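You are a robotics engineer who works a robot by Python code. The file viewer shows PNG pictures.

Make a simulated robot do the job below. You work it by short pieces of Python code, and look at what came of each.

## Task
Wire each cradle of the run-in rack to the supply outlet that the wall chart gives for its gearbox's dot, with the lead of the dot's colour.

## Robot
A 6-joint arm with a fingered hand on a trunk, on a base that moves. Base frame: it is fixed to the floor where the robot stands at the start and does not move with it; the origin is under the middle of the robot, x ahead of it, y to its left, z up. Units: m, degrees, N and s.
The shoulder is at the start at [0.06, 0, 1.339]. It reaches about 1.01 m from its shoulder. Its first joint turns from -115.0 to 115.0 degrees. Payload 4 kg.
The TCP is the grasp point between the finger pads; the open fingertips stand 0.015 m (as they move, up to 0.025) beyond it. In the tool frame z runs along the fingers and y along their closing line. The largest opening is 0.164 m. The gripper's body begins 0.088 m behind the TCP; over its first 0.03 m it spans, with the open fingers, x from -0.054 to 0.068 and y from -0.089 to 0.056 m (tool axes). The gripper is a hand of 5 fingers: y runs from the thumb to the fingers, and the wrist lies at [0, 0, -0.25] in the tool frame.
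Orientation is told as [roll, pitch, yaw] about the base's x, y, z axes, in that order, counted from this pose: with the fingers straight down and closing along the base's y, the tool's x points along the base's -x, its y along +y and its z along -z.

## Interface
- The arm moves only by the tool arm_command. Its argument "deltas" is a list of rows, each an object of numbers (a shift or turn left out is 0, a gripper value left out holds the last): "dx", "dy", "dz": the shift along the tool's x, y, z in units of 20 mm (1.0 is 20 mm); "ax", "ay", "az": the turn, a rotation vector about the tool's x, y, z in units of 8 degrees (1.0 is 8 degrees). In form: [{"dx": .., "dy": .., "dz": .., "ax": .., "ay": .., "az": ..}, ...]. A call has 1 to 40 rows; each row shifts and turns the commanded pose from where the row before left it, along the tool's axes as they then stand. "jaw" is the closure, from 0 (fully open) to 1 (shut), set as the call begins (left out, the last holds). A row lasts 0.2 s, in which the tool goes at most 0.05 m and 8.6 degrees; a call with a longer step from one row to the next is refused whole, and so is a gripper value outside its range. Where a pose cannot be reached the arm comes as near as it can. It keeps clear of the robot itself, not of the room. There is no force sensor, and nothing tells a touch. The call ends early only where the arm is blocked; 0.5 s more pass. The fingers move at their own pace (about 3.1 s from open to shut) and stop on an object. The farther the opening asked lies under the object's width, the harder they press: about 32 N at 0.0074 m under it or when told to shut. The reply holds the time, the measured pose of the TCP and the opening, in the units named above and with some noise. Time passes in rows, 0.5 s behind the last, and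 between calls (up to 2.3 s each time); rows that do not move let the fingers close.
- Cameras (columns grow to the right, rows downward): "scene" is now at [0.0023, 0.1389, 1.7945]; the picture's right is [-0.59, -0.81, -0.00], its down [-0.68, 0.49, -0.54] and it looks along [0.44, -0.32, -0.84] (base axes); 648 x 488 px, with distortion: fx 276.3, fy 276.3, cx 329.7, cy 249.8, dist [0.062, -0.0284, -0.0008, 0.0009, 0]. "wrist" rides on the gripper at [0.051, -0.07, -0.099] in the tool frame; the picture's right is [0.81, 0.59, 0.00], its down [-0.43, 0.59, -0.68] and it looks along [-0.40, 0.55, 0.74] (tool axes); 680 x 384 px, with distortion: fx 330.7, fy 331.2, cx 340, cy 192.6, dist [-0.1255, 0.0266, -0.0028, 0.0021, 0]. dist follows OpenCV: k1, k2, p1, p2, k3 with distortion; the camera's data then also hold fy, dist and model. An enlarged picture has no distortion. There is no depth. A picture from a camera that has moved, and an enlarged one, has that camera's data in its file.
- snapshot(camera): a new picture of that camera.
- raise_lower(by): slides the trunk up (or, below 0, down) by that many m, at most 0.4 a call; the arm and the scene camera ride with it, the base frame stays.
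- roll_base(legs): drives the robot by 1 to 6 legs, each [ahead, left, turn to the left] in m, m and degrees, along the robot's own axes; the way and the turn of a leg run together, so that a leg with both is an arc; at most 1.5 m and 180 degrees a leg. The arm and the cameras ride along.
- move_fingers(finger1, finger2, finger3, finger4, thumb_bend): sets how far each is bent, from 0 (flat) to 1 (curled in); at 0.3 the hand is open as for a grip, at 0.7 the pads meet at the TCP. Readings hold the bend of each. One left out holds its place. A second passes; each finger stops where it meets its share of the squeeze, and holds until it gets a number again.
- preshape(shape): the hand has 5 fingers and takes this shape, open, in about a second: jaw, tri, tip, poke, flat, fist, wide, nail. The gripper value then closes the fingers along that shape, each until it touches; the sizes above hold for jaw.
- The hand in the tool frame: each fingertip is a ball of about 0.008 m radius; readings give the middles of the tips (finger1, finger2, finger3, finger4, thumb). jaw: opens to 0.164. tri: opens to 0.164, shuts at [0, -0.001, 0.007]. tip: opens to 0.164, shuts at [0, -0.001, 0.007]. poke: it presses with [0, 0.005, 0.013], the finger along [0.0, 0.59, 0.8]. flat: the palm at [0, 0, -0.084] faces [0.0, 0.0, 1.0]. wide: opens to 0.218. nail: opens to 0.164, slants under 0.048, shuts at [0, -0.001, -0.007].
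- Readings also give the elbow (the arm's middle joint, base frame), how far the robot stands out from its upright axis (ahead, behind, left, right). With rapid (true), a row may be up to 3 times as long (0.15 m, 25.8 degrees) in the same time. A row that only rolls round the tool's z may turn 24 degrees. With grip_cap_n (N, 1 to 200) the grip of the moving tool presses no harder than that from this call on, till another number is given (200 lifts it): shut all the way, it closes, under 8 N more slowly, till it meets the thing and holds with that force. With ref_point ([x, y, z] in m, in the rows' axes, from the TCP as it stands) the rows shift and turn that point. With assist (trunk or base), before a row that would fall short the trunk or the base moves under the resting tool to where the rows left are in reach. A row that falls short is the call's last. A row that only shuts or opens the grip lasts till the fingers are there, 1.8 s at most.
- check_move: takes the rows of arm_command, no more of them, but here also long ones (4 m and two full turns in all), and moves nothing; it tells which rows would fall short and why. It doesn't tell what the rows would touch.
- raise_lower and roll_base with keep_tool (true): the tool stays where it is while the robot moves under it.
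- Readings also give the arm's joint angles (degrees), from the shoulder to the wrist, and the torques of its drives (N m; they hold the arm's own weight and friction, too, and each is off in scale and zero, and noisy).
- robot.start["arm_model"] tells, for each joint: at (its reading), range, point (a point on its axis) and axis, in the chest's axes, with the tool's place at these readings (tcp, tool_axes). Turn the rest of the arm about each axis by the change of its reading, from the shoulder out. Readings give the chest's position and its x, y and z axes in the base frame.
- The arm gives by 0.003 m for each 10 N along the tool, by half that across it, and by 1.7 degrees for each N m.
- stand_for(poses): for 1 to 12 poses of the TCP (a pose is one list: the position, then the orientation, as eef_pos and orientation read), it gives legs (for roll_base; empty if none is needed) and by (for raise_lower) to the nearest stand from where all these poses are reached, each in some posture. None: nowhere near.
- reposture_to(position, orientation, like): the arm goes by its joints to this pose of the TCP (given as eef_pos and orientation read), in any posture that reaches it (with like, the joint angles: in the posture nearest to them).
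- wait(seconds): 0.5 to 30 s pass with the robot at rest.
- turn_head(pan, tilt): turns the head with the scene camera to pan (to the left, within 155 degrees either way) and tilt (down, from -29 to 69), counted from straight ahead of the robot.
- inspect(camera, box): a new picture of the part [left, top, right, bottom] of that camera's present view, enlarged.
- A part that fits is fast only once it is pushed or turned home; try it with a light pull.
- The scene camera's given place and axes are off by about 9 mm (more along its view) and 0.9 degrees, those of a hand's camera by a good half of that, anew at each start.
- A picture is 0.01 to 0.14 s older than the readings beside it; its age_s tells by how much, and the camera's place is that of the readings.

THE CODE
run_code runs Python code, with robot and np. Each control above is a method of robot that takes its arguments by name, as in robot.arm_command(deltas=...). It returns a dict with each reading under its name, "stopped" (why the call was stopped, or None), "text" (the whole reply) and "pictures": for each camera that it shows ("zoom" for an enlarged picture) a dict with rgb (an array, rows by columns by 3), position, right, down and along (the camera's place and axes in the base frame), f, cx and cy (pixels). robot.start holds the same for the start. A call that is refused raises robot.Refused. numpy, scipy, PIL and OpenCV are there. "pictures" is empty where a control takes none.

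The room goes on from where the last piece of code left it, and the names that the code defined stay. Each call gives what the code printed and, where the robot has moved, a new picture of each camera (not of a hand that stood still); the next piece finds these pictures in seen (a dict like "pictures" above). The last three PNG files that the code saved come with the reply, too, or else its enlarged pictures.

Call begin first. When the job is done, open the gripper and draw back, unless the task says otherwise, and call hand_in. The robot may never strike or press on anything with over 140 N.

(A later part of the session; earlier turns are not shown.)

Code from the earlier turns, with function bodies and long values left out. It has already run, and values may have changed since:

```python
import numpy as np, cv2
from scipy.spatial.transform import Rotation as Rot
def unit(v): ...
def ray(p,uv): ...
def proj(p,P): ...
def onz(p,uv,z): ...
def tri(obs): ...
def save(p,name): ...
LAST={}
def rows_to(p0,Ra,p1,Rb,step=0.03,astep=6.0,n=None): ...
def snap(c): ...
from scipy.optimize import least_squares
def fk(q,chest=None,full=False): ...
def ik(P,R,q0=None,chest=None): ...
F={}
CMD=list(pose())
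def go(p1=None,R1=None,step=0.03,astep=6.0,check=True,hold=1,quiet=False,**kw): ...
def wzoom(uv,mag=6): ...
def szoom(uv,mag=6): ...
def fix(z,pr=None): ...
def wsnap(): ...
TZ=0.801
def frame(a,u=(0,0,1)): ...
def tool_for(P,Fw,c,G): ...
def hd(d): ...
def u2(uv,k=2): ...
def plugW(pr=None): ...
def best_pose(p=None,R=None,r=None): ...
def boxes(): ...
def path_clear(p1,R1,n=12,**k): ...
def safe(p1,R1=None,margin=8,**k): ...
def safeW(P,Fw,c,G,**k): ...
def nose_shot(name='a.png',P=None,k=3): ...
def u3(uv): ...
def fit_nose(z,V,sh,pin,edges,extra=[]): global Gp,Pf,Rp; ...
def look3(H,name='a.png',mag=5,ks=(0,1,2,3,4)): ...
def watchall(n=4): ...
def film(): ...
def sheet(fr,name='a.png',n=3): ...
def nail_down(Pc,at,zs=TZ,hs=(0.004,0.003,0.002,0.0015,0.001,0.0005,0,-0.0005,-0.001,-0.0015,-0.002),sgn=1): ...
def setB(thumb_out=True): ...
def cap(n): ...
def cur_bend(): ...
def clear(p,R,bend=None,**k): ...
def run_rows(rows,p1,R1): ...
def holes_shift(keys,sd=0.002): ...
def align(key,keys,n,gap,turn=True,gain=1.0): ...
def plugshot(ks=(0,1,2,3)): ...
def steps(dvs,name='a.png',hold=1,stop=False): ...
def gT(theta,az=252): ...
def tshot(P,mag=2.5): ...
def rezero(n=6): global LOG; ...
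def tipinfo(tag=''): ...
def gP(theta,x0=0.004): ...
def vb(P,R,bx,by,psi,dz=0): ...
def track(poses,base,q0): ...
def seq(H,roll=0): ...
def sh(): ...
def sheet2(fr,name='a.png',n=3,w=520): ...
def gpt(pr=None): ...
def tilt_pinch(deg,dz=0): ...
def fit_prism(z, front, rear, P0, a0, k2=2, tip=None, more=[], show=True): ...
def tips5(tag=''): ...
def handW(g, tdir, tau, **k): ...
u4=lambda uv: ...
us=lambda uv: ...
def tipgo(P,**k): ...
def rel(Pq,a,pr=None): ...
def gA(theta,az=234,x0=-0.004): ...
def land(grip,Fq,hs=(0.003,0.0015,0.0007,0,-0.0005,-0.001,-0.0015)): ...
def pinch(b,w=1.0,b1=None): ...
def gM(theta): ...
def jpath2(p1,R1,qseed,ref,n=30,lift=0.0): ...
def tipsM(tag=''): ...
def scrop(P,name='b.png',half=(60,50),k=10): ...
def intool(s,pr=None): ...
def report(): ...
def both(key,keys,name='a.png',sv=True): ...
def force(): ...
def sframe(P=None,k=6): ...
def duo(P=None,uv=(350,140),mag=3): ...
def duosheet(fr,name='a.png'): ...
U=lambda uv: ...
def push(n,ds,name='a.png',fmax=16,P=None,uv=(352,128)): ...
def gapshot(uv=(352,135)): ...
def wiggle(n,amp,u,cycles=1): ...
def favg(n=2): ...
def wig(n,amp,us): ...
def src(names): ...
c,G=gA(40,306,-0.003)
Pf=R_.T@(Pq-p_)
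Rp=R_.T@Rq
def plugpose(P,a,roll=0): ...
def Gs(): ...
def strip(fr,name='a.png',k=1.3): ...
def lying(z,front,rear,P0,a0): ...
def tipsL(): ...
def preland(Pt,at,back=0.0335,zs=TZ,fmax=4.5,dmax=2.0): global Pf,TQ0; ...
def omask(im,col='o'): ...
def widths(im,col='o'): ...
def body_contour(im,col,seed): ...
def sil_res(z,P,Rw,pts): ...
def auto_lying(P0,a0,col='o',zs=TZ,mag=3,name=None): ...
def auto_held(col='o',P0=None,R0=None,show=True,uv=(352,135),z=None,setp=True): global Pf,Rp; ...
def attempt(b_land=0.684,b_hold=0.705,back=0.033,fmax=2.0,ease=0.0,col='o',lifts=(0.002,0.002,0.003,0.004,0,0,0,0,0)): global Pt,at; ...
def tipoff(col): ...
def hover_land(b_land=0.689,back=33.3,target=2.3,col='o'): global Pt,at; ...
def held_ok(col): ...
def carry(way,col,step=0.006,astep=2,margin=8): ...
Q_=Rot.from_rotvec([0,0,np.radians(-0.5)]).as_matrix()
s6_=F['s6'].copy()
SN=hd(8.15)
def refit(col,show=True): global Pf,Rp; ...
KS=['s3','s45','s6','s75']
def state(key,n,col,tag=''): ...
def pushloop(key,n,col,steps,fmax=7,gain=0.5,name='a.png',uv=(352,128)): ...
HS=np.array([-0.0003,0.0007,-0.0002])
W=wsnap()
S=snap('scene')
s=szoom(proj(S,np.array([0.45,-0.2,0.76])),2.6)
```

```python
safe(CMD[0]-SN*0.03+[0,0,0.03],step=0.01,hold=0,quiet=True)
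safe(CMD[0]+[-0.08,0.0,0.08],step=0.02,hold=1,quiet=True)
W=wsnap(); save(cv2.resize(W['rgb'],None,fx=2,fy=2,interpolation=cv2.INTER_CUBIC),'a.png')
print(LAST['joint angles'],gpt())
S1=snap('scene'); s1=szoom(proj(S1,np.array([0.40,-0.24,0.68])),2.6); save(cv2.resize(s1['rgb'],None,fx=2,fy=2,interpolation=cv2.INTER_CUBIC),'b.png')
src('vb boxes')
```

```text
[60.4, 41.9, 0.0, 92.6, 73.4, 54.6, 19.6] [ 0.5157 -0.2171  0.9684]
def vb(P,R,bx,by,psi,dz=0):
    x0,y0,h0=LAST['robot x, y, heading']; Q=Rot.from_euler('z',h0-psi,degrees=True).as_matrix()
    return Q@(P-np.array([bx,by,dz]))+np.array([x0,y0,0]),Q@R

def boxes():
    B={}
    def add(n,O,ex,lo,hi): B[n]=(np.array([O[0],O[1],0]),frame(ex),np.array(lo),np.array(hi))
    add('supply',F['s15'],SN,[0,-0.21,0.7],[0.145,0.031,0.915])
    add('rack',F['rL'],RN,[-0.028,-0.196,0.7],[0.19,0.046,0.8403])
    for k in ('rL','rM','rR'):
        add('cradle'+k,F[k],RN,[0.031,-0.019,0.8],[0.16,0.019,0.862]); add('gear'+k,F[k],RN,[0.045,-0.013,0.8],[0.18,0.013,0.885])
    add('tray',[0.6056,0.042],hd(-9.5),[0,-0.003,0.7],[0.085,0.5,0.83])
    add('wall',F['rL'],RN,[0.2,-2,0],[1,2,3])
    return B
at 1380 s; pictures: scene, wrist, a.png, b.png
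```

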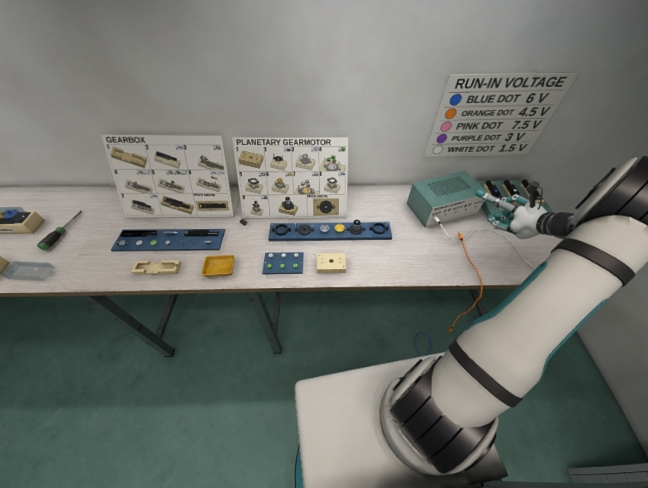

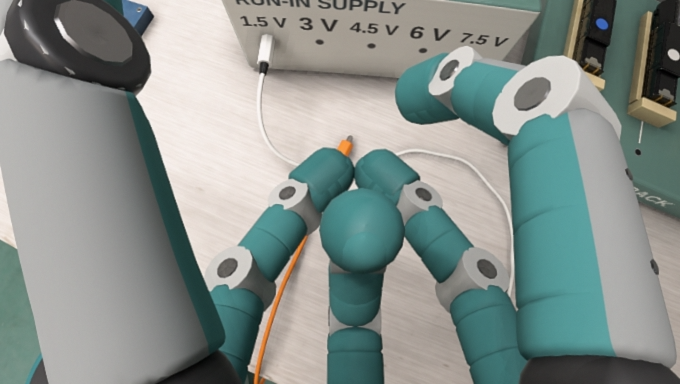

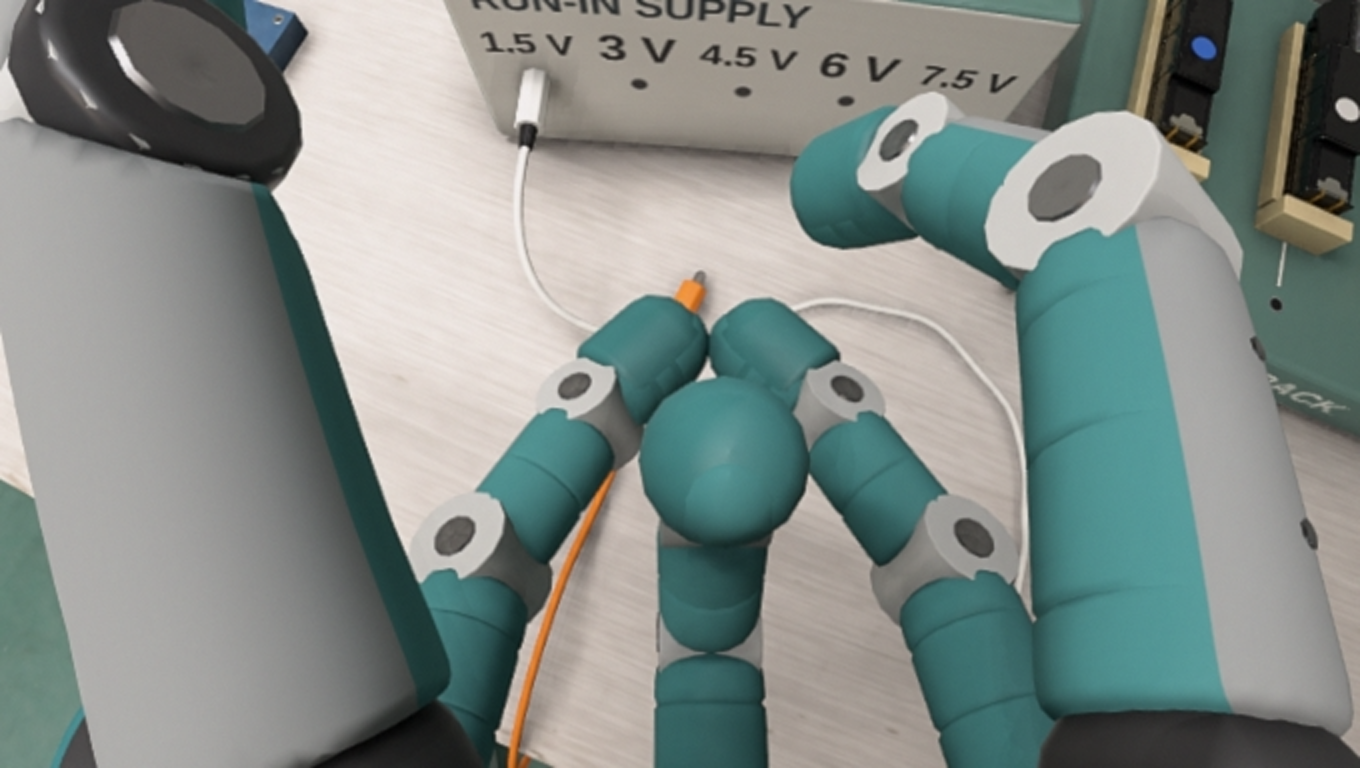

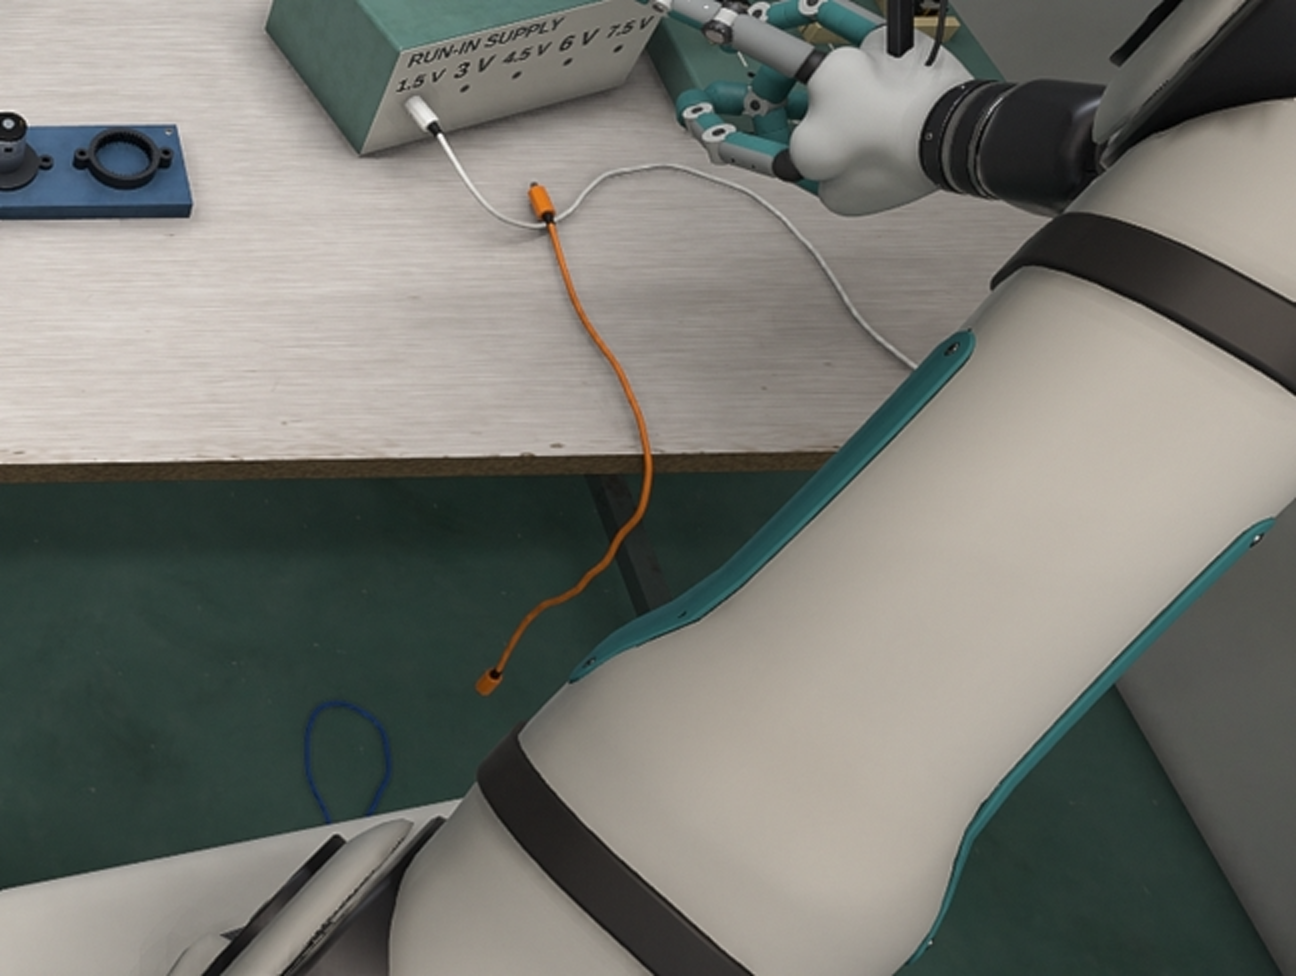

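```python
X=onz(s1,u2((648,455),2),TZ+0.002); print('crossing',X)
for zz_ in (0.62,0.58,0.55,0.52,0.5): print(zz_,onz(s1,u2((493,676),2),zz_))
print(onz(s1,u2((546,217),2),TZ+0.012), LAST['stands out'], LAST['elbow'])
ED0=np.array([0.316,-0.34,0]); EN=hd(-9.93)   # point on the front edge, inward normal
_boxes0=boxes if '_boxes0' not in globals() else _boxes0
def boxes():
    B=_boxes0(); B['bench']=(ED0,frame(EN),np.array([0,-0.26,0.765]),np.array([0.6,1.6,TZ])); return B
Pd=np.array([0.315,-0.25,0.54]); dn=np.array([0,0,-1.])
def gpose(P,a,u,th):
    c_,G_=gA(th,306,-0.003); return tool_for(np.array(P,float),frame(a,u),c_,G_)
for phi in (110,130,150,170):
    p,R=gpose(Pd,dn,hd(phi),25); print(phi,ik(p,R,np.array([60,60,0,60,0,40,-30.])),clear(p,R,table=False,n=2))
```

```text
crossing [ 0.3681 -0.1567  0.803 ]
0.62 [ 0.3075 -0.0897  0.62  ]
0.58 [ 0.3205 -0.1103  0.58  ]
0.55 [ 0.3303 -0.1257  0.55  ]
0.52 [ 0.3401 -0.1411  0.52  ]
0.5 [ 0.3466 -0.1514  0.5   ]
[ 0.5573 -0.176   0.813 ] [0.592, 0.326, 0.308, 0.566] [0.1532, 0.0165, 1.3754]
110 (array([ 57.2,  80.3,   0. ,  89.2,  21.2, -15. , -44.8]), 0.0) [(30.0, 'bench', 'wrist'), (288.8, 'w_s', 'wrist')]
130 (array([ 61.9,  80.3,   0. ,  89.3, -19.9, -15. , -27.6]), 0.0) [(51.9, 'bench', 'wrist'), (316.0, 'rack', 'palm')]
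150 (array([  66.4,   81.3,    0. ,   84. ,  101.6,   15.3, -172. ]), 2.82) [(66.4, 'bench', 'wrist'), (320.0, 'rack', 'f3.0.00')]
170 (array([  69.2,   82.8,    0. ,   80. ,   80.1,   21.6, -172. ]), 0.24) [(71.5, 'bench', 'wrist'), (320.1, 'rack', 'f3.0.00')]
at 1380 s; pictures: none, as the robot has not moved
```

```python
print(LAST['trunk travel left (down, up)'],LAST['robot x, y, heading'],LAST['chest position'])
Pd=np.array([0.325,-0.14,0.54]); bx,by,bh=LAST['robot x, y, heading']
for dz in (0,-0.15,-0.3):
  for dx in (0,-0.15):
    for phi in (115,140,170,200):
        p,R=gpose(Pd,dn,hd(phi),25); best=None
        for sd in ([60,60,0,80,0,30,-30.],[60,60,0,80,60,30,-120.],[60,60,0,80,-60,30,0.],[60,60,0,80,130,30,-160.],[60,60,0,80,-130,30,100.]):
            q,e=ik(*vb(p,R,bx+dx,by,bh,dz),np.array(sd))
            if e<0.05 and q[5]>0 and (best is None or abs(q[4])<abs(best[4])): best=q
        print(dz,dx,phi,None if best is None else best.round(0),clear(p,R,table=False,n=1))
```

```text
[-0.668, 0.322] [-0.0378, 0.2478, 0.3] [-0.0354, 0.245, 1.1411]
0 0 115 None [(44.4, 'bench', 'wrist')]
0 0 140 None [(68.7, 'bench', 'wrist')]
0 0 170 None [(80.1, 'bench', 'wrist')]
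0 0 200 None [(68.8, 'bench', 'wrist')]
0 -0.15 115 [  35.   82.    0.   84. -121.   14.  113.] [(44.4, 'bench', 'wrist')]
0 -0.15 140 None [(68.7, 'bench', 'wrist')]
0 -0.15 170 None [(80.1, 'bench', 'wrist')]
0 -0.15 200 [  51.   86.    0.   72.   61.   27. -163.] [(68.8, 'bench', 'wrist')]
-0.15 0 115 [  48.   53.    0.  122. -159.   20.  140.] [(44.4, 'bench', 'wrist')]
-0.15 0 140 None [(68.7, 'bench', 'wrist')]
-0.15 0 170 None [(80.1, 'bench', 'wrist')]
-0.15 0 200 None [(68.8, 'bench', 'wrist')]
-0.15 -0.15 115 [  35.   59.    0.  102. -102.   12.   93.] [(44.4, 'bench', 'wrist')]
-0.15 -0.15 140 None [(68.7, 'bench', 'wrist')]
-0.15 -0.15 170 [  47.   59.    0.  100.   90.   15. -161.] [(80.1, 'bench', 'wrist')]
-0.15 -0.15 200 [  51.   63.    0.   90.   55.   29. -156.] [(68.8, 'bench', 'wrist')]
-0.3 0 115 [  48.   28.    0.  131. -113.    8.   92.] [(44.4, 'bench', 'wrist')]
-0.3 0 140 [  56.   28.    0.  131.  116.    7. -166.] [(68.7, 'bench', 'wrist')]
-0.3 0 170 [  62.   31.    0.  125.   68.   21. -153.] [(80.1, 'bench', 'wrist')]
-0.3 0 200 [  65.   36.    0.  115.   46.   36. -160.] [(68.8, 'bench', 'wrist')]
-0.3 -0.15 115 [ 35.  38.   0. 110. -52.  15.  42.] [(44.4, 'bench', 'wrist')]
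-0.3 -0.15 140 [ 41.  37.   0. 112.   3.   6. -40.] [(68.7, 'bench', 'wrist')]
-0.3 -0.15 170 [  47.   39.    0.  109.   52.   19. -121.] [(80.1, 'bench', 'wrist')]
-0.3 -0.15 200 [  51.   44.    0.   99.   42.   36. -141.] [(68.8, 'bench', 'wrist')]
at 1380 s; pictures: none, as the robot has not moved
```

```python
for dz in (0,-0.15,-0.25):
    for th in (25,35):
      for phi in (205,220,235):
        p,R=gpose(Pd,dn,hd(phi),th)
        q,e=ik(*vb(p,R,bx,by,bh,dz),np.array([60,60,0,80,60,30,-140.]))
        print(dz,th,phi,q.round(0),round(e,2),clear(p,R,table=False,n=1))
```

```text
0 25 205 [  64.   82.    0.   83.   51.   29. -172.] 5.42 [(64.8, 'bench', 'wrist')]
0 25 220 [  63.   83.    0.   77.   38.   35. -172.] 5.63 [(50.2, 'bench', 'wrist')]
0 25 235 [  61.   85.    0.   71.   26.   42. -172.] 7.36 [(30.8, 'bench', 'wrist')]
0 35 205 [  68.   86.    0.   76.   51.   41. -172.] 9.99 [(95.4, 'bench', 'wrist')]
0 35 220 [  66.   89.    0.   68.   39.   48. -172.] 9.7 [(76.4, 'bench', 'wrist')]
0 35 235 [  64.   93.    0.   58.   29.   57. -172.] 11.01 [(48.6, 'bench', 'wrist')]
-0.15 25 205 [  64.   58.    0.  103.   51.   31. -172.] 2.67 [(64.8, 'bench', 'wrist')]
-0.15 25 220 [  64.   60.    0.   97.   38.   37. -172.] 3.56 [(50.2, 'bench', 'wrist')]
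-0.15 25 235 [  61.   62.    0.   91.   26.   44. -172.] 5.99 [(30.8, 'bench', 'wrist')]
-0.15 35 205 [  68.   62.    0.   98.   51.   41. -172.] 7.96 [(95.4, 'bench', 'wrist')]
-0.15 35 220 [  66.   64.    0.   90.   39.   48. -172.] 8.38 [(76.4, 'bench', 'wrist')]
-0.15 35 235 [  64.   68.    0.   83.   29.   56. -172.] 10.42 [(48.6, 'bench', 'wrist')]
-0.25 25 205 [  65.   43.    0.  112.   48.   35. -168.] 0.0 [(64.8, 'bench', 'wrist')]
-0.25 25 220 [  65.   46.    0.  106.   38.   42. -172.] 0.26 [(50.2, 'bench', 'wrist')]
-0.25 25 235 [  62.   48.    0.   99.   26.   49. -172.] 3.62 [(30.8, 'bench', 'wrist')]
-0.25 35 205 [  69.   47.    0.  108.   51.   44. -172.] 4.16 [(95.4, 'bench', 'wrist')]
-0.25 35 220 [  67.   50.    0.  100.   39.   52. -172.] 5.36 [(76.4, 'bench', 'wrist')]
-0.25 35 235 [  65.   54.    0.   92.   29.   59. -172.] 8.2 [(48.6, 'bench', 'wrist')]
at 1380 s; pictures: none, as the robot has not moved
```

```python
def ikp(p,R,b,seed): 
    q,e=ik(*vb(p,R,*b),np.array(seed,float)); return q.round(0).astype(int).tolist(),round(float(e),1)
Ps=F['s45']-SN*0.036
for b in ((-0.038,0.248),(-0.10,0.2),(-0.12,0.12),(-0.15,0.05),(-0.15,-0.05),(-0.1,0.05)):
    print(b,'supply',ikp(*gpose(Ps,SN,[0,0,1],38),b+(0.3,0),[50,60,0,76,80,45,20]),ikp(*gpose(Ps,SN,[0,0,1],15),b+(0.3,0),[50,60,0,76,100,45,0]))
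    for dz in (-0.2,-0.35):
        for phi in (190,215):
            print('    ',dz,phi,ikp(*gpose(Pd,dn,hd(phi),38),b+(0.3,dz),[50,50,0,100,60,35,-140]))
```

```text
(-0.038, 0.248) supply ([50, 61, 0, 76, 79, 43, 23], 0.0) ([54, 69, 0, 75, 104, 62, 0], 0.0)
     -0.2 190 ([69, 52, 0, 108, 64, 38, -172], 8.6)
     -0.2 215 ([68, 58, 0, 96, 44, 50, -172], 8.1)
     -0.35 190 ([71, 30, 0, 121, 64, 42, -172], 0.0)
     -0.35 215 ([70, 37, 0, 107, 44, 57, -172], 1.6)
(-0.1, 0.2) supply ([43, 62, 0, 74, 82, 38, 26], 0.0) ([47, 70, 0, 74, 111, 58, -1], 0.0)
     -0.2 190 ([59, 51, 0, 111, 73, 34, -172], 9.1)
     -0.2 215 ([60, 56, 0, 100, 51, 46, -172], 7.4)
     -0.35 190 ([61, 28, 0, 125, 73, 37, -171], 0.0)
     -0.35 215 ([62, 35, 0, 112, 51, 52, -172], 0.1)
(-0.12, 0.12) supply ([36, 57, 0, 83, 94, 34, 18], 0.0) ([40, 65, 0, 85, 121, 57, -10], 0.0)
     -0.2 190 ([50, 48, 0, 119, 80, 30, -172], 12.8)
     -0.2 215 ([52, 52, 0, 109, 57, 40, -172], 10.1)
     -0.35 190 ([52, 23, 0, 133, 82, 33, -172], 2.1)
     -0.35 215 ([54, 29, 0, 122, 57, 46, -172], 1.5)
(-0.15, 0.05) supply ([29, 55, 0, 87, 103, 30, 13], 0.0) ([32, 64, 0, 89, 130, 55, -14], 0.0)
     -0.2 190 ([40, 46, 0, 122, 90, 27, -172], 14.7)
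     -0.2 215 ([42, 50, 0, 114, 65, 36, -172], 11.4)
     -0.35 190 ([40, 20, 0, 138, 92, 28, -172], 3.3)
     -0.35 215 ([44, 26, 0, 128, 66, 41, -172], 1.8)
(-0.15, -0.05) supply ([20, 51, 0, 96, 124, 27, -1], 0.0) ([23, 60, 0, 99, 144, 57, -23], 0.0)
     -0.2 190 ([26, 43, 0, 129, 103, 24, -172], 18.8)
     -0.2 215 ([30, 46, 0, 122, 76, 31, -172], 15.1)
     -0.35 190 ([25, 14, 0, 145, 105, 22, -172], 6.2)
     -0.35 215 ([32, 20, 0, 138, 77, 34, -172], 3.8)
(-0.1, 0.05) supply ([32, 51, 0, 96, 109, 32, 4], 0.0) ([35, 60, 0, 98, 130, 60, -18], 0.0)
     -0.2 190 ([45, 44, 0, 127, 85, 28, -172], 17.4)
     -0.2 215 ([46, 48, 0, 119, 61, 36, -172], 14.3)
     -0.35 190 ([46, 16, 0, 143, 86, 30, -172], 5.0)
     -0.35 215 ([49, 23, 0, 133, 61, 42, -172], 4.1)
at 1380 s; pictures: none, as the robot has not moved
```

```python
c,G=gA(38,306,-0.003)
pinch(0.62,0)
w1=gpose([0.33,-0.10,1.0],hd(20),[0,0,1],80); w2=gpose([0.24,-0.07,0.98],hd(70),[0,0,1],90); w3=gpose([0.24,-0.07,0.90],hd(122),[0,0,1],90)
print(track([w1,w2,w3],(bx,by,bh),LAST['joint angles']))
Pv=Pd+hd(122)*0.07+[-0.01,0,0.02]
for phi in (116,120,124,128):
    w4=gpose(Pv,dn,hd(phi),38); print(phi,ikp(*w4,(bx,by,bh,0),[57,80,0,89,0,-28,-40]),ikp(*gpose(Pd,dn,hd(phi),38),(bx,by,bh,0),[57,80,0,89,0,-28,-40]),clear(*w4,table=False,n=1))
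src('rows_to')
print([type(x) for x in fk(np.array(LAST['joint angles']),full=True)])
```

```text
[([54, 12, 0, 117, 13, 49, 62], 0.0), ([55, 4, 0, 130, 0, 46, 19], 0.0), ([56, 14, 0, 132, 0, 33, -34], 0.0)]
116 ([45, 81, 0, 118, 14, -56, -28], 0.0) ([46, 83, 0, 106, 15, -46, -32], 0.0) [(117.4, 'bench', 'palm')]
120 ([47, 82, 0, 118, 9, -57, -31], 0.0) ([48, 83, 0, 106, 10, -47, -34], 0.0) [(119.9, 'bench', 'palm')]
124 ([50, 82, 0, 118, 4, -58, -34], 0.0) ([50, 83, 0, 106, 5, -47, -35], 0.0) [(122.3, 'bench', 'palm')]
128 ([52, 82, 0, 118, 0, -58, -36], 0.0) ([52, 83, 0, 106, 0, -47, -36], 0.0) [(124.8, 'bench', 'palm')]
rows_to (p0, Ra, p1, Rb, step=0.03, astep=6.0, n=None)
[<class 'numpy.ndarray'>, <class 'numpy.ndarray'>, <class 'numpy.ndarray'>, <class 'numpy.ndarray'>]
at 1381 s; pictures: scene, wrist
```

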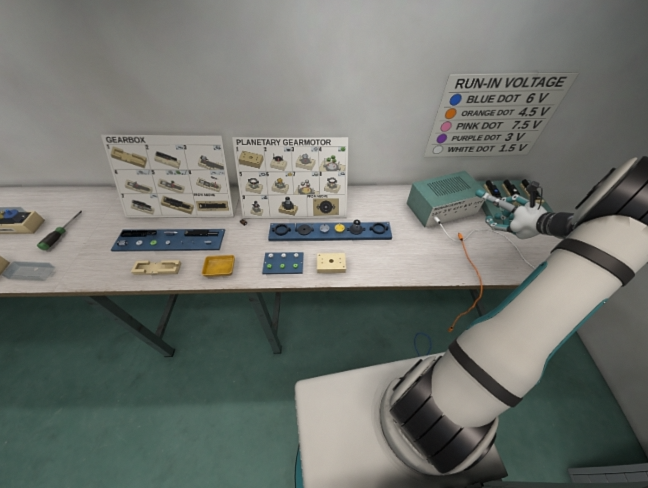

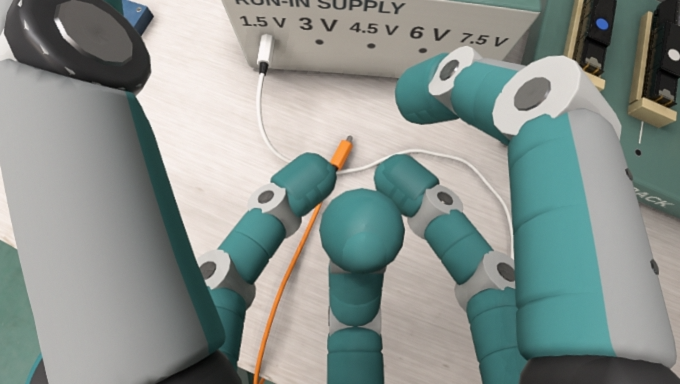

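```python
def jpath3(p1,R1,qseed,ref,n=30,via=None):
    q0,_=ik(CMD[0],CMD[1]); q1,e=ik(p1,R1,np.array(qseed,float)); assert e<0.1
    A=CMD[0]+CMD[1]@ref; B=p1+R1@ref; Ps=[]
    for s in np.linspace(0,1,n+1):
        q=q0+(q1-q0)*s; T=A+(B-A)*s+(0 if via is None else np.array(via)*np.sin(np.pi*s))
        def f(x):
            qq=q.copy(); qq[[0,1,3]]=x; P,R=fk(qq); return (P+R@ref-T)*1000
        x=least_squares(f,q[[0,1,3]]).x; q[[0,1,3]]=x; Ps.append(fk(q))
    Ps[0]=(CMD[0],CMD[1]); Ps[-1]=(p1,R1)
    rows=sum([rows_to(*Ps[i],*Ps[i+1],n=1) for i in range(n)],[])
    m=min(clear(*P,n=1,table=False)[0] for P in Ps); print(q0,q1,m); assert m[0]>10,m
    return rows,Ps
def safe2(p1,R1=None,margin=8,**k):
    R1=CMD[1] if R1 is None else R1; m=path_clear(np.array(p1),R1,n=25,table=False)
    if m[0]<margin: raise RuntimeError(f'too close {m}')
    return go(p1,R1,**k)
w3=gpose([0.24,-0.07,0.90],hd(128),[0,0,1],90)
safe2(*w1,step=0.025,hold=0); safe2(*w2,step=0.025,hold=0); safe2(*w3,step=0.025,hold=1)
w4=gpose(Pv,dn,hd(128),38)
rows,Ps_=jpath3(*w4,[52,82,0,118,0,-58,-36],c,n=30); run_rows(rows,*w4)
go(hold=2,quiet=True); go(hold=2,quiet=True)
W=wsnap(); save(cv2.resize(W['rgb'],None,fx=2,fy=2,interpolation=cv2.INTER_CUBIC),'a.png')
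```

```text
t 1383.8 err mm [-1.1 -0.4  1.8] deg [-0.37  0.2   0.07] q [53.5, 11.4, 0.0, 117.3, 12.5, 48.8, 62.3] chest [-0.0363, 0.246, 1.1394]
t 1386.4 err mm [ 0.5  0.9 -0.3] deg [-0.14 -0.25  0.3 ] q [55.3, 3.7, 0.0, 130.2, 0.2, 45.8, 18.4] chest [-0.0366, 0.2462, 1.1394]
t 1388.8 err mm [ 0.9 -1.4  0. ] deg [-0.  -0.   0.5] q [55.7, 14.1, 0.0, 132.1, 0.0, 33.7, -40.2] chest [-0.0364, 0.2459, 1.1394]
[ 55.7  14.3   0.  132.1   0.1  33.6 -39.8] [ 52.2  81.4   0.  118.4  -0.2 -57.8 -36. ] (56.3, 'bench', 'f2.1.00')
[52.0, 81.3, 0.0, 118.5, 0.0, -57.9, -36.3] [ 1.8 -0.5  0.9] [-0.2  0.1  0.2]
at 1397 s; pictures: scene, wrist, a.png
```

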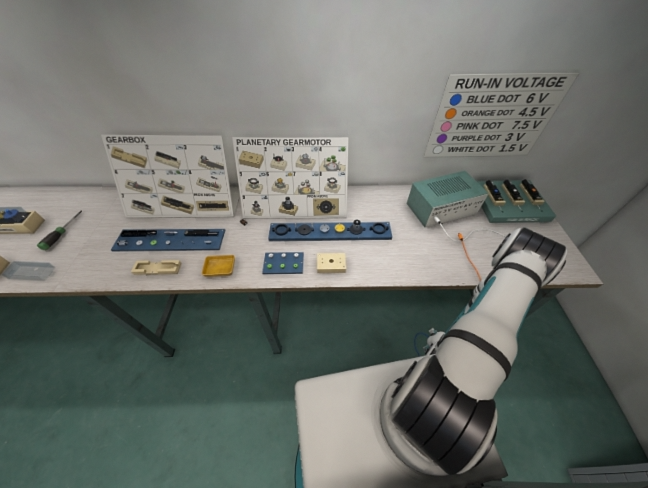

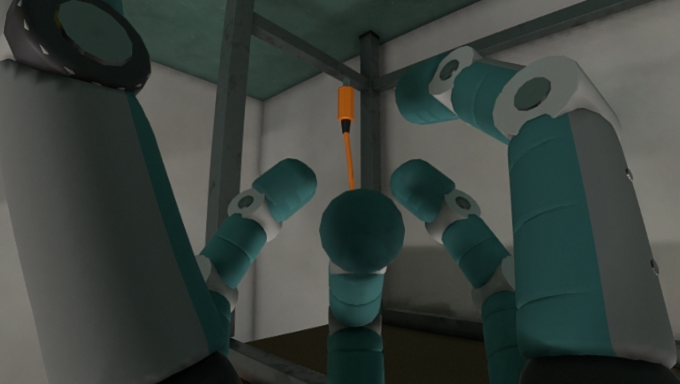

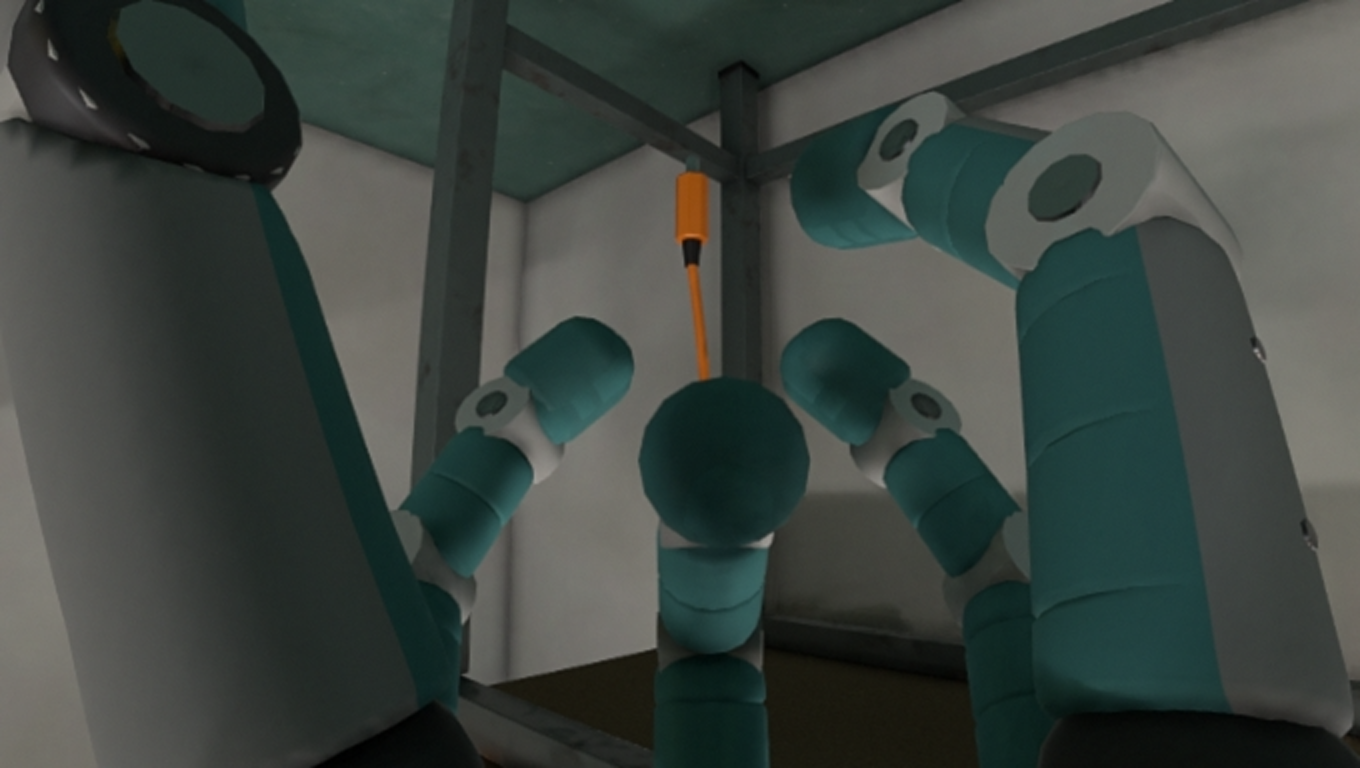

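```python
def free_fit(obs,P0,a0,col='o'):
    # obs: zoom pictures in the base frame
    C=[(z,body_contour(z['rgb'],col,proj(z,P0-a0*0.013))[0]) for z in obs]; B=frame(a0,[0,0,1] if abs(a0[2])<0.8 else [1,0,0]); best=None
    def mk(x): return P0+x[:3]*1e-3,B@Rot.from_rotvec([0,x[3],x[4]]).as_matrix()@Rot.from_rotvec([x[5],0,0]).as_matrix()
    for r0 in (0,0.26,0.52):
        s=least_squares(lambda x:np.concatenate([sil_res(z,*mk(x),p)+0.2 for z,p in C]),[0,0,0,0,0,r0],x_scale=[1,1,1,.05,.05,.1],loss='soft_l1')
        if best is None or s.cost<best.cost: best=s
    P,Rw=mk(best.x); print('fit',P.round(4),Rw[:,0].round(3),'rms',np.sqrt(np.mean(best.fun**2)).round(2),[len(p) for z,p in C]); return P,Rw[:,0]
def body_contour(im,col,seed):
    m=omask(im,col); b=(m>0.5).astype(np.uint8)
    b=cv2.morphologyEx(b,cv2.MORPH_CLOSE,np.ones((5,5),np.uint8))
    o=cv2.morphologyEx(b,cv2.MORPH_OPEN,cv2.getStructuringElement(cv2.MORPH_ELLIPSE,(33,33)))
    n,lab,st,ce=cv2.connectedComponentsWithStats(o); i=1+np.argmin(np.linalg.norm(ce[1:]-seed,axis=1))
    n2,lab2=cv2.connectedComponents(b); b2=(lab2==lab2[int(ce[i][1]),int(ce[i][0])]).astype(np.uint8)
    cs=max(cv2.findContours(b2,cv2.RETR_EXTERNAL,cv2.CHAIN_APPROX_NONE)[0],key=len)[:,0].astype(float)
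    f=im.astype(float); lim=DARK; dark=((f.max(2)<lim)|((f[...,1]>f[...,0]+15)&(f[...,1]>f[...,2]-8))).astype(np.uint8)
    dark=cv2.dilate(dark,np.ones((9,9),np.uint8)); ok=dark[cs[:,1].astype(int),cs[:,0].astype(int)]==0
    return cs[ok],ce[i]
DARK=35
za=fix(wzoom((346,105),6)); Wa=W
d=unit(ray(W,(346,86))) if np.array(ray(W,(346,86))).shape==(3,) else ray(W,(346,86))[1]
Pq,aq=free_fit([za],W['position']+d*0.27,dn)
safe2(CMD[0]+hd(218)*0.05+hd(308)*0.03,step=0.015,hold=2,quiet=True); go(hold=2,quiet=True); go(hold=2,quiet=True)
Wb=wsnap(); zb=fix(wzoom(proj(Wb,Pq-aq*0.013),6))
save(np.hstack([za['rgb'],zb['rgb']]),'a.png'); save(cv2.resize(Wb['rgb'],None,fx=2,fy=2,interpolation=cv2.INTER_CUBIC),'b.png')
Pq,aq=free_fit([za,zb],Pq,aq)
```

```text
fit [ 0.3467 -0.1687  0.4701] [ 0.034 -0.042 -0.999] rms 0.33 [486]
Traceback (most recent call last):
  File "code223", line 27, in <module>
    Pq,aq=free_fit([za,zb],Pq,aq)
          ~~~~~~~~^^^^^^^^^^^^^^^
  File "code223", line 4, in free_fit
    C=[(z,body_contour(z['rgb'],col,proj(z,P0-a0*0.013))[0]) for z in obs]; B=frame(a0,[0,0,1] if abs(a0[2])<0.8 else [1,0,0]); best=None
          ~~~~~~~~~~~~^^^^^^^^^^^^^^^^^^^^^^^^^^^^^^^^^^
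  File "code223", line 14, in body_contour
    n,lab,st,ce=cv2.connectedComponentsWithStats(o); i=1+np.argmin(np.linalg.norm(ce[1:]-seed,axis=1))
                                                         ~~~~~~~~~^^^^^^^^^^^^^^^^^^^^^^^^^^^^^^^^^^^^
ValueError: attempt to get argmin of an empty sequence
at 1399 s; pictures: scene, wrist, a.png, b.png
```

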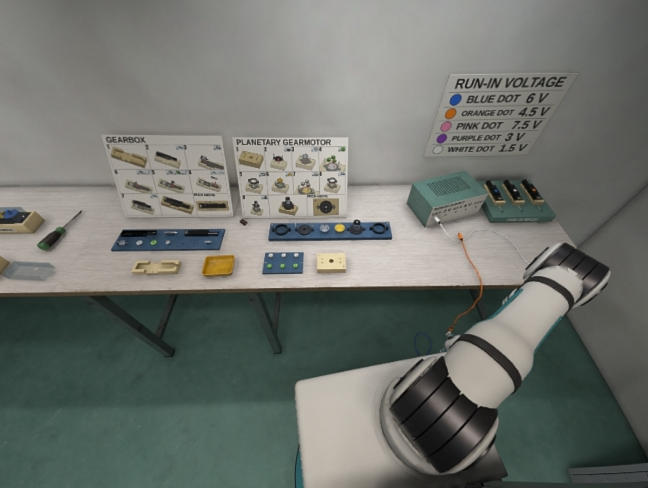

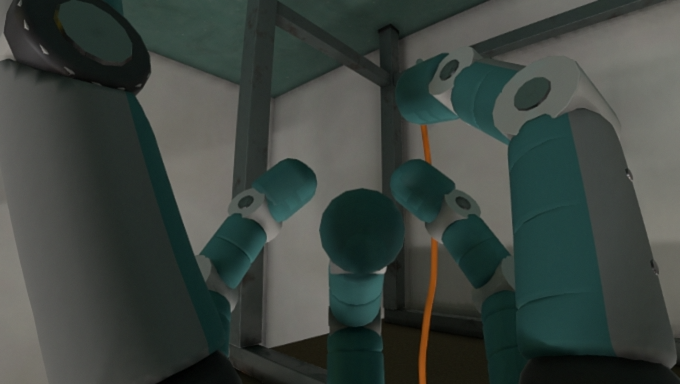

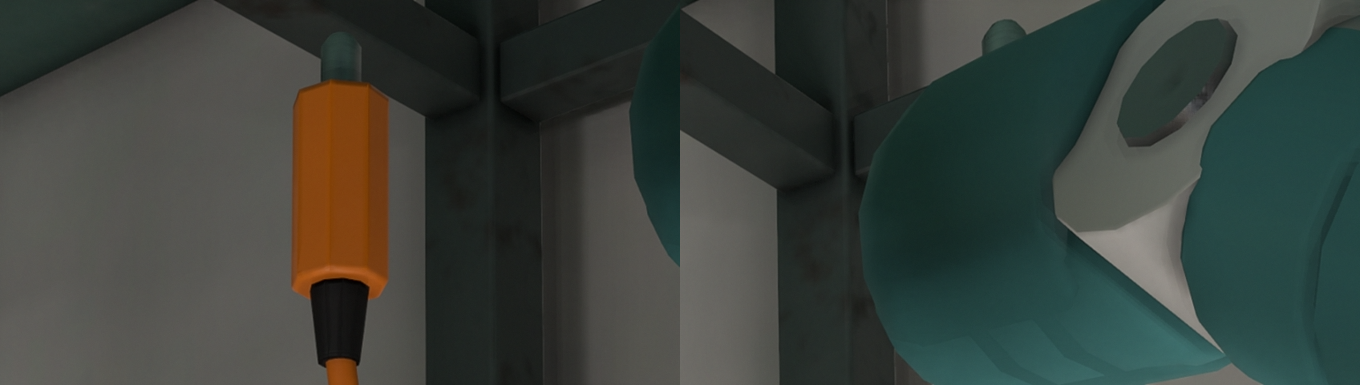

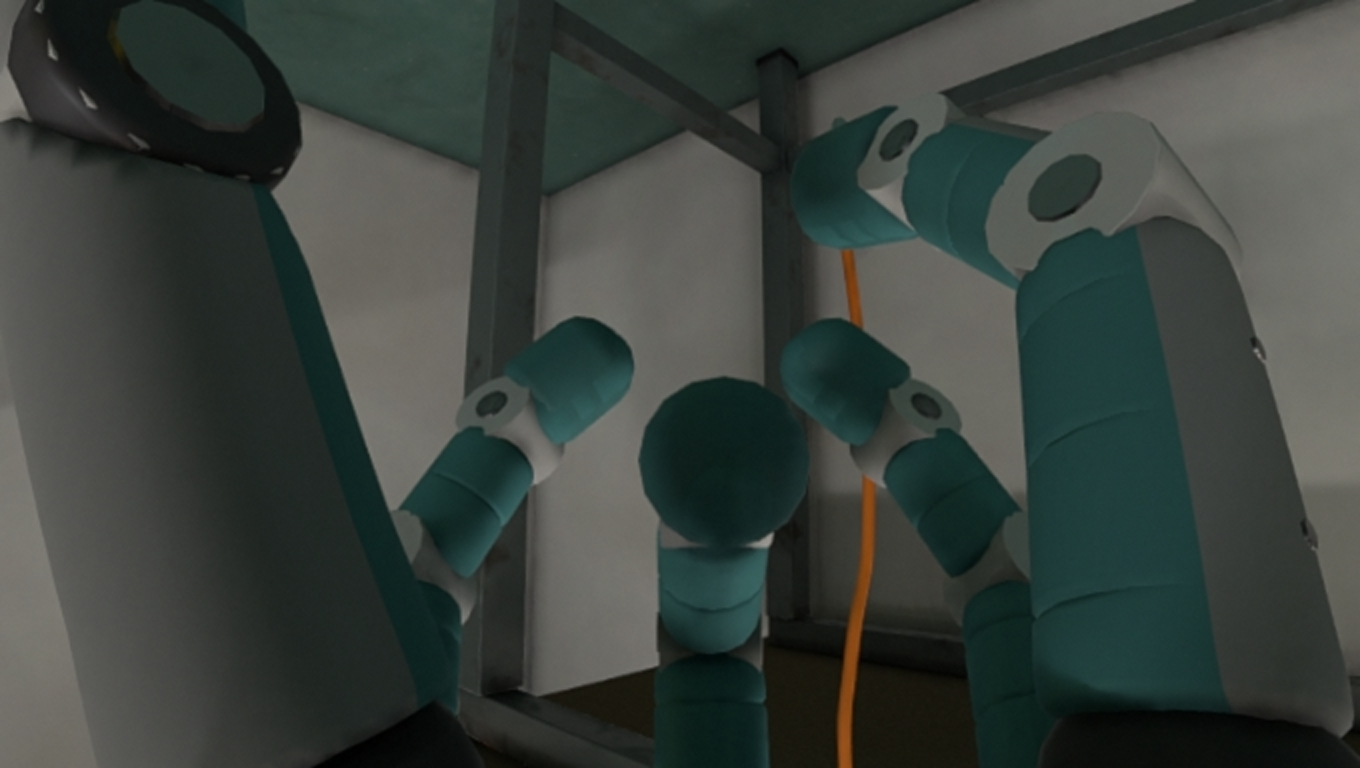

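```python
print(tri([(za,(342,37)),(zb,(324,25))]),Pq+aq*0.009)
U=hd(128)
safe2(*gpose(Pq-aq*0.0335+U*0.07+hd(38)*0.035,dn,U,38),step=0.015,hold=2,quiet=True); go(hold=2,quiet=True); go(hold=2,quiet=True)
Wc=wsnap(); zc=fix(wzoom(proj(Wc,Pq-aq*0.013),4.5)); save(cv2.resize(Wc['rgb'],None,fx=2,fy=2,interpolation=cv2.INTER_CUBIC),'b.png')
safe2(*gpose(Pq-aq*0.0335+U*0.04,dn,U,38),step=0.01,hold=2); go(hold=2,quiet=True); go(hold=2,quiet=True)
Wd=wsnap(); zd=fix(wzoom(proj(Wd,Pq-aq*0.013),4)); save(np.hstack([zc['rgb'],zd['rgb']]),'a.png')
free_fit([zd],Pq,aq); free_fit([zc],Pq,aq); Pq,aq=free_fit([za,zc,zd],Pq,aq)
```

```text
(array([ 0.3476, -0.1697,  0.4594]), array([0.0004, 0.0004])) [ 0.347  -0.1691  0.4611]
t 1404.1 err mm [ 1.7 -1.7  0. ] deg [-0.17  0.07  0.21] q [52.1, 88.7, 0.0, 100.9, 0.0, -47.6, -36.3] chest [-0.0346, 0.2461, 1.1394]
fit [ 0.347  -0.17    0.4697] [ 0.017 -0.023 -1.   ] rms 0.33 [487]
fit [ 0.3452 -0.1673  0.4705] [ 0.01  -0.016 -1.   ] rms 0.29 [224]
fit [ 0.3461 -0.1687  0.4701] [ 0.005 -0.018 -1.   ] rms 1.89 [486, 224, 487]
at 1406 s; pictures: scene, wrist, b.png, a.png
```

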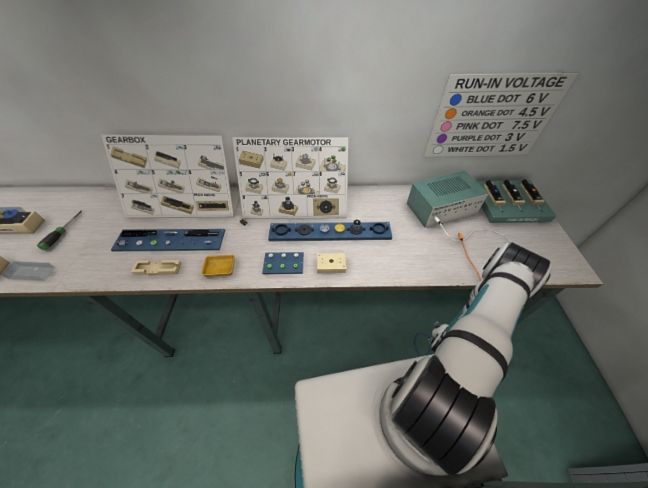

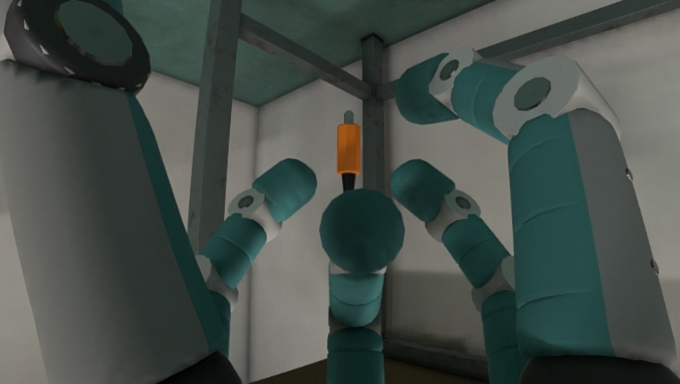

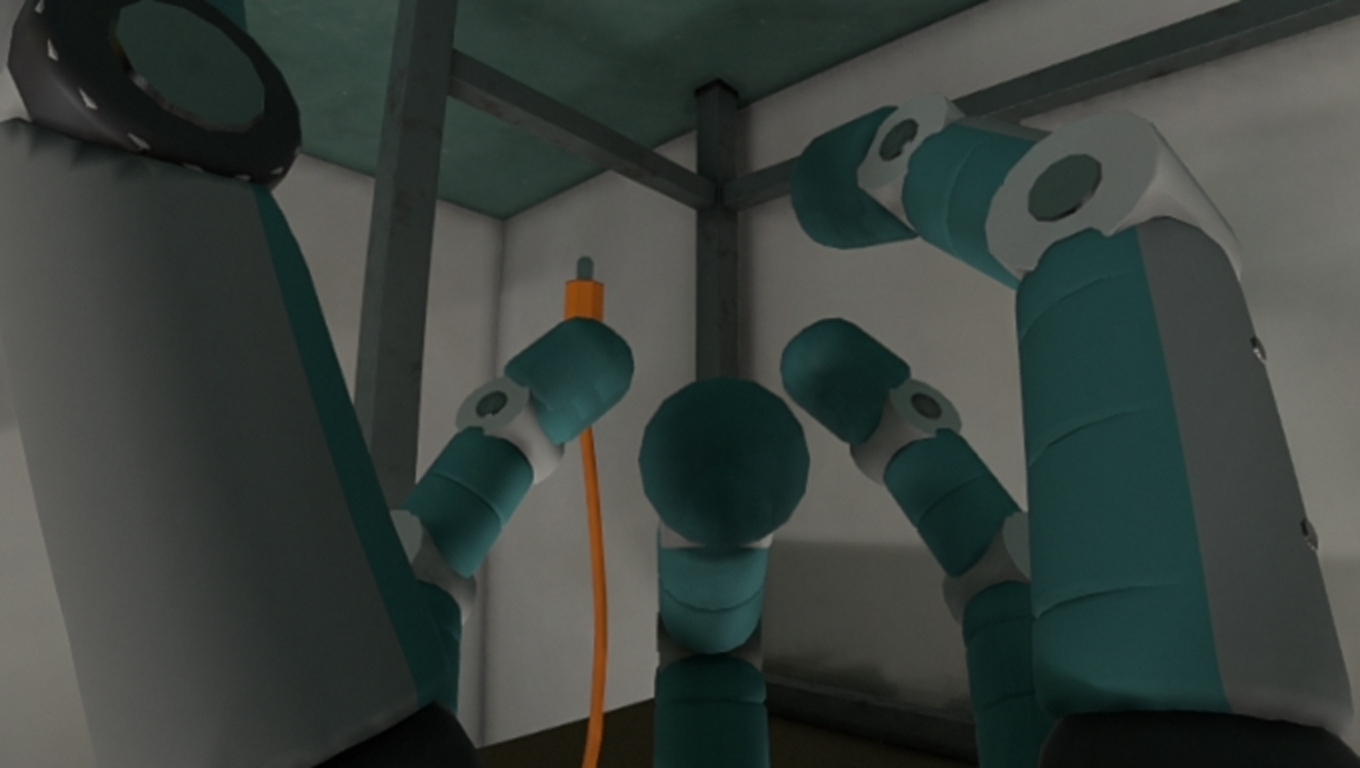

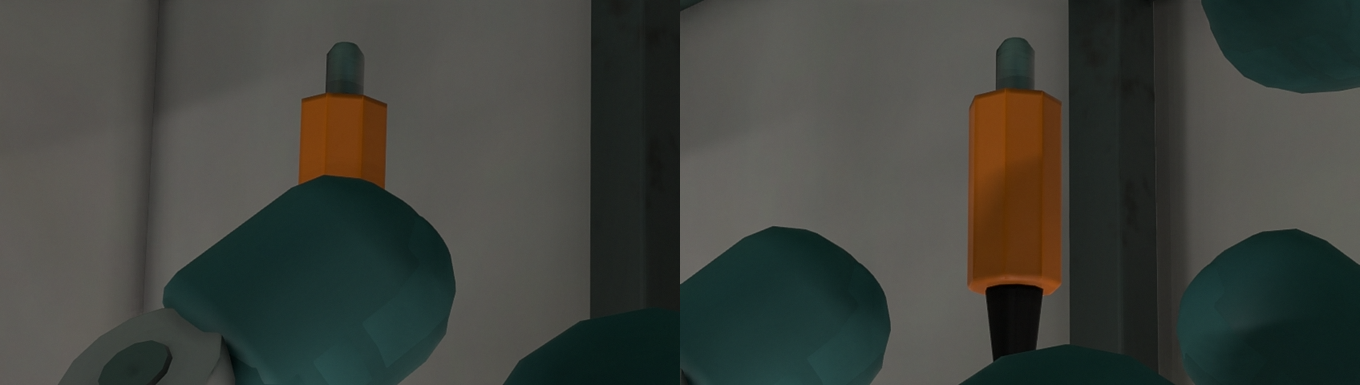

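```python
def cable_px(Wx,col='o',rows=range(120,384,6)):
    m=omask(Wx['rgb'],col)*(Wx['rgb'][...,0]>40); out=[]
    for y in rows:
        x=np.where(m[y,250:480]>0.6)[0]
        if 3<=len(x)<=10 and x[-1]-x[0]<11: out.append((250+x.mean(),y))
    return np.array(out)
pb,pc=cable_px(Wb),cable_px(Wc)
Fq=frame(dn,U); B0=Pq-aq*0.0335
for uv in pc[::2]:
    best=None
    for y in np.arange(pb[0,1],pb[-1,1],1.0):
        X,e=tri([(Wc,uv),(Wb,(np.interp(y,pb[:,1],pb[:,0]),y))])
        if best is None or e.sum()<best[1]: best=(X,e.sum())
    print(((best[0]-B0)@Fq*1000).round(1),round(best[1]*1000,2))
```

```text
[-12.9  -1.3  -3.6] 0.27
[-20.4  -1.9  -2.6] 0.08
[-27.8  -3.   -3.2] 0.22
[-35.1  -3.8  -4.5] 0.06
[-42.5  -4.2  -5.3] 0.04
[-49.8  -4.8  -6.4] 0.16
[-57.2  -5.1  -7. ] 0.23
[-65.   -5.7  -8.7] 0.08
[-72.4  -5.9  -8.4] 0.12
[-79.7  -6.   -8.1] 0.13
[-86.4  -6.   -5.7] 0.03
[-93.5  -5.8  -5.3] 0.13
[-101.1   -5.3   -5.7] 0.23
[-108.2   -4.5   -5. ] 0.08
at 1406 s; pictures: none, as the robot has not moved
```

```python
def tiprel(col,P0=None,R0=None):
    z_,P_,R_=auto_held(col,P0,R0,show=False); T=np.array(LAST['fingertips'])[[1,3]].mean(0); Fp=frame(R_[:,0],G[:,2])
    return (T-P_)@Fp*1000,Fp,z_
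def servo_to(col,target,n=8,tol=0.35,maxstep=4,gain=0.7):
    for i in range(n):
        v,Fp,z_=tiprel(col,Pf,Rp); e=np.array(target)-v
        print(v.round(1),'theta',np.degrees(np.arccos(Rp[2,0])).round(1),'yaw',np.degrees(np.arcsin(Rp[:,0]@G[:,1])).round(1),[LAST['bend'][k] for k in (1,3)])
        if np.all(np.abs(e)<[0.6,0.5,tol]) or i==n-1: break
        e=e*gain; e*=min(1,maxstep/np.linalg.norm(e)); d=Fp@e/1000
        go(CMD[0]+CMD[1]@d,step=0.002,hold=2,quiet=True,check=False); globals()['Pf']=Pf-d
    return z_
def setplug(P,a):
    global Pf,Rp
    p,R=best_pose(); Pf=R.T@(P-p); Rp=frame(R.T@a,G[:,2])
pinch(0.67,0); pinch(0.68); tipinfo()
off=best_pose()[0]-CMD[0]
safe2(*gpose(Pq-aq*0.0345+U*0.014-off,dn,U,38),step=0.005,hold=2,quiet=True); go(hold=2,quiet=True); go(hold=2,quiet=True)
setplug(Pq,aq)
z_=servo_to('o',[-34.5,0,8],n=3)
z_=servo_to('o',[-34.0,0,-1.0],n=9,maxstep=3)
save(cv2.resize(z_['rgb'],None,fx=2,fy=2),'a.png')
```

```text
bend [0.68, 0.68] gap 22.4 tips(a,l,u) [[0.3, -10.6, -0.2], [-0.4, 11.8, -0.3]] err [ 1.7 -1.6  0. ] tq -21.62 -0.79
[-36.6  -1.   15. ] theta 36.2 yaw -0.1 [0.68, 0.68]
[-35.6   0.2  11.3] theta 36.0 yaw 0.2 [0.68, 0.68]
[-34.5   0.6   9.5] theta 36.3 yaw -0.0 [0.68, 0.68]
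[-34.4   0.6   9.2] theta 36.2 yaw -0.0 [0.68, 0.68]
[-34.4   0.6   6.8] theta 35.8 yaw 0.2 [0.68, 0.68]
[-34.    0.4   4.6] theta 38.4 yaw -0.1 [0.68, 0.68]
[-34.3   0.1   0.7] theta 36.7 yaw -0.2 [0.68, 0.68]
[-34.1  -0.   -0.6] theta 36.0 yaw -0.1 [0.68, 0.68]
[-34.1  -0.1  -1. ] theta 36.7 yaw -0.1 [0.68, 0.68]
at 1418 s; pictures: scene, wrist, a.png
```

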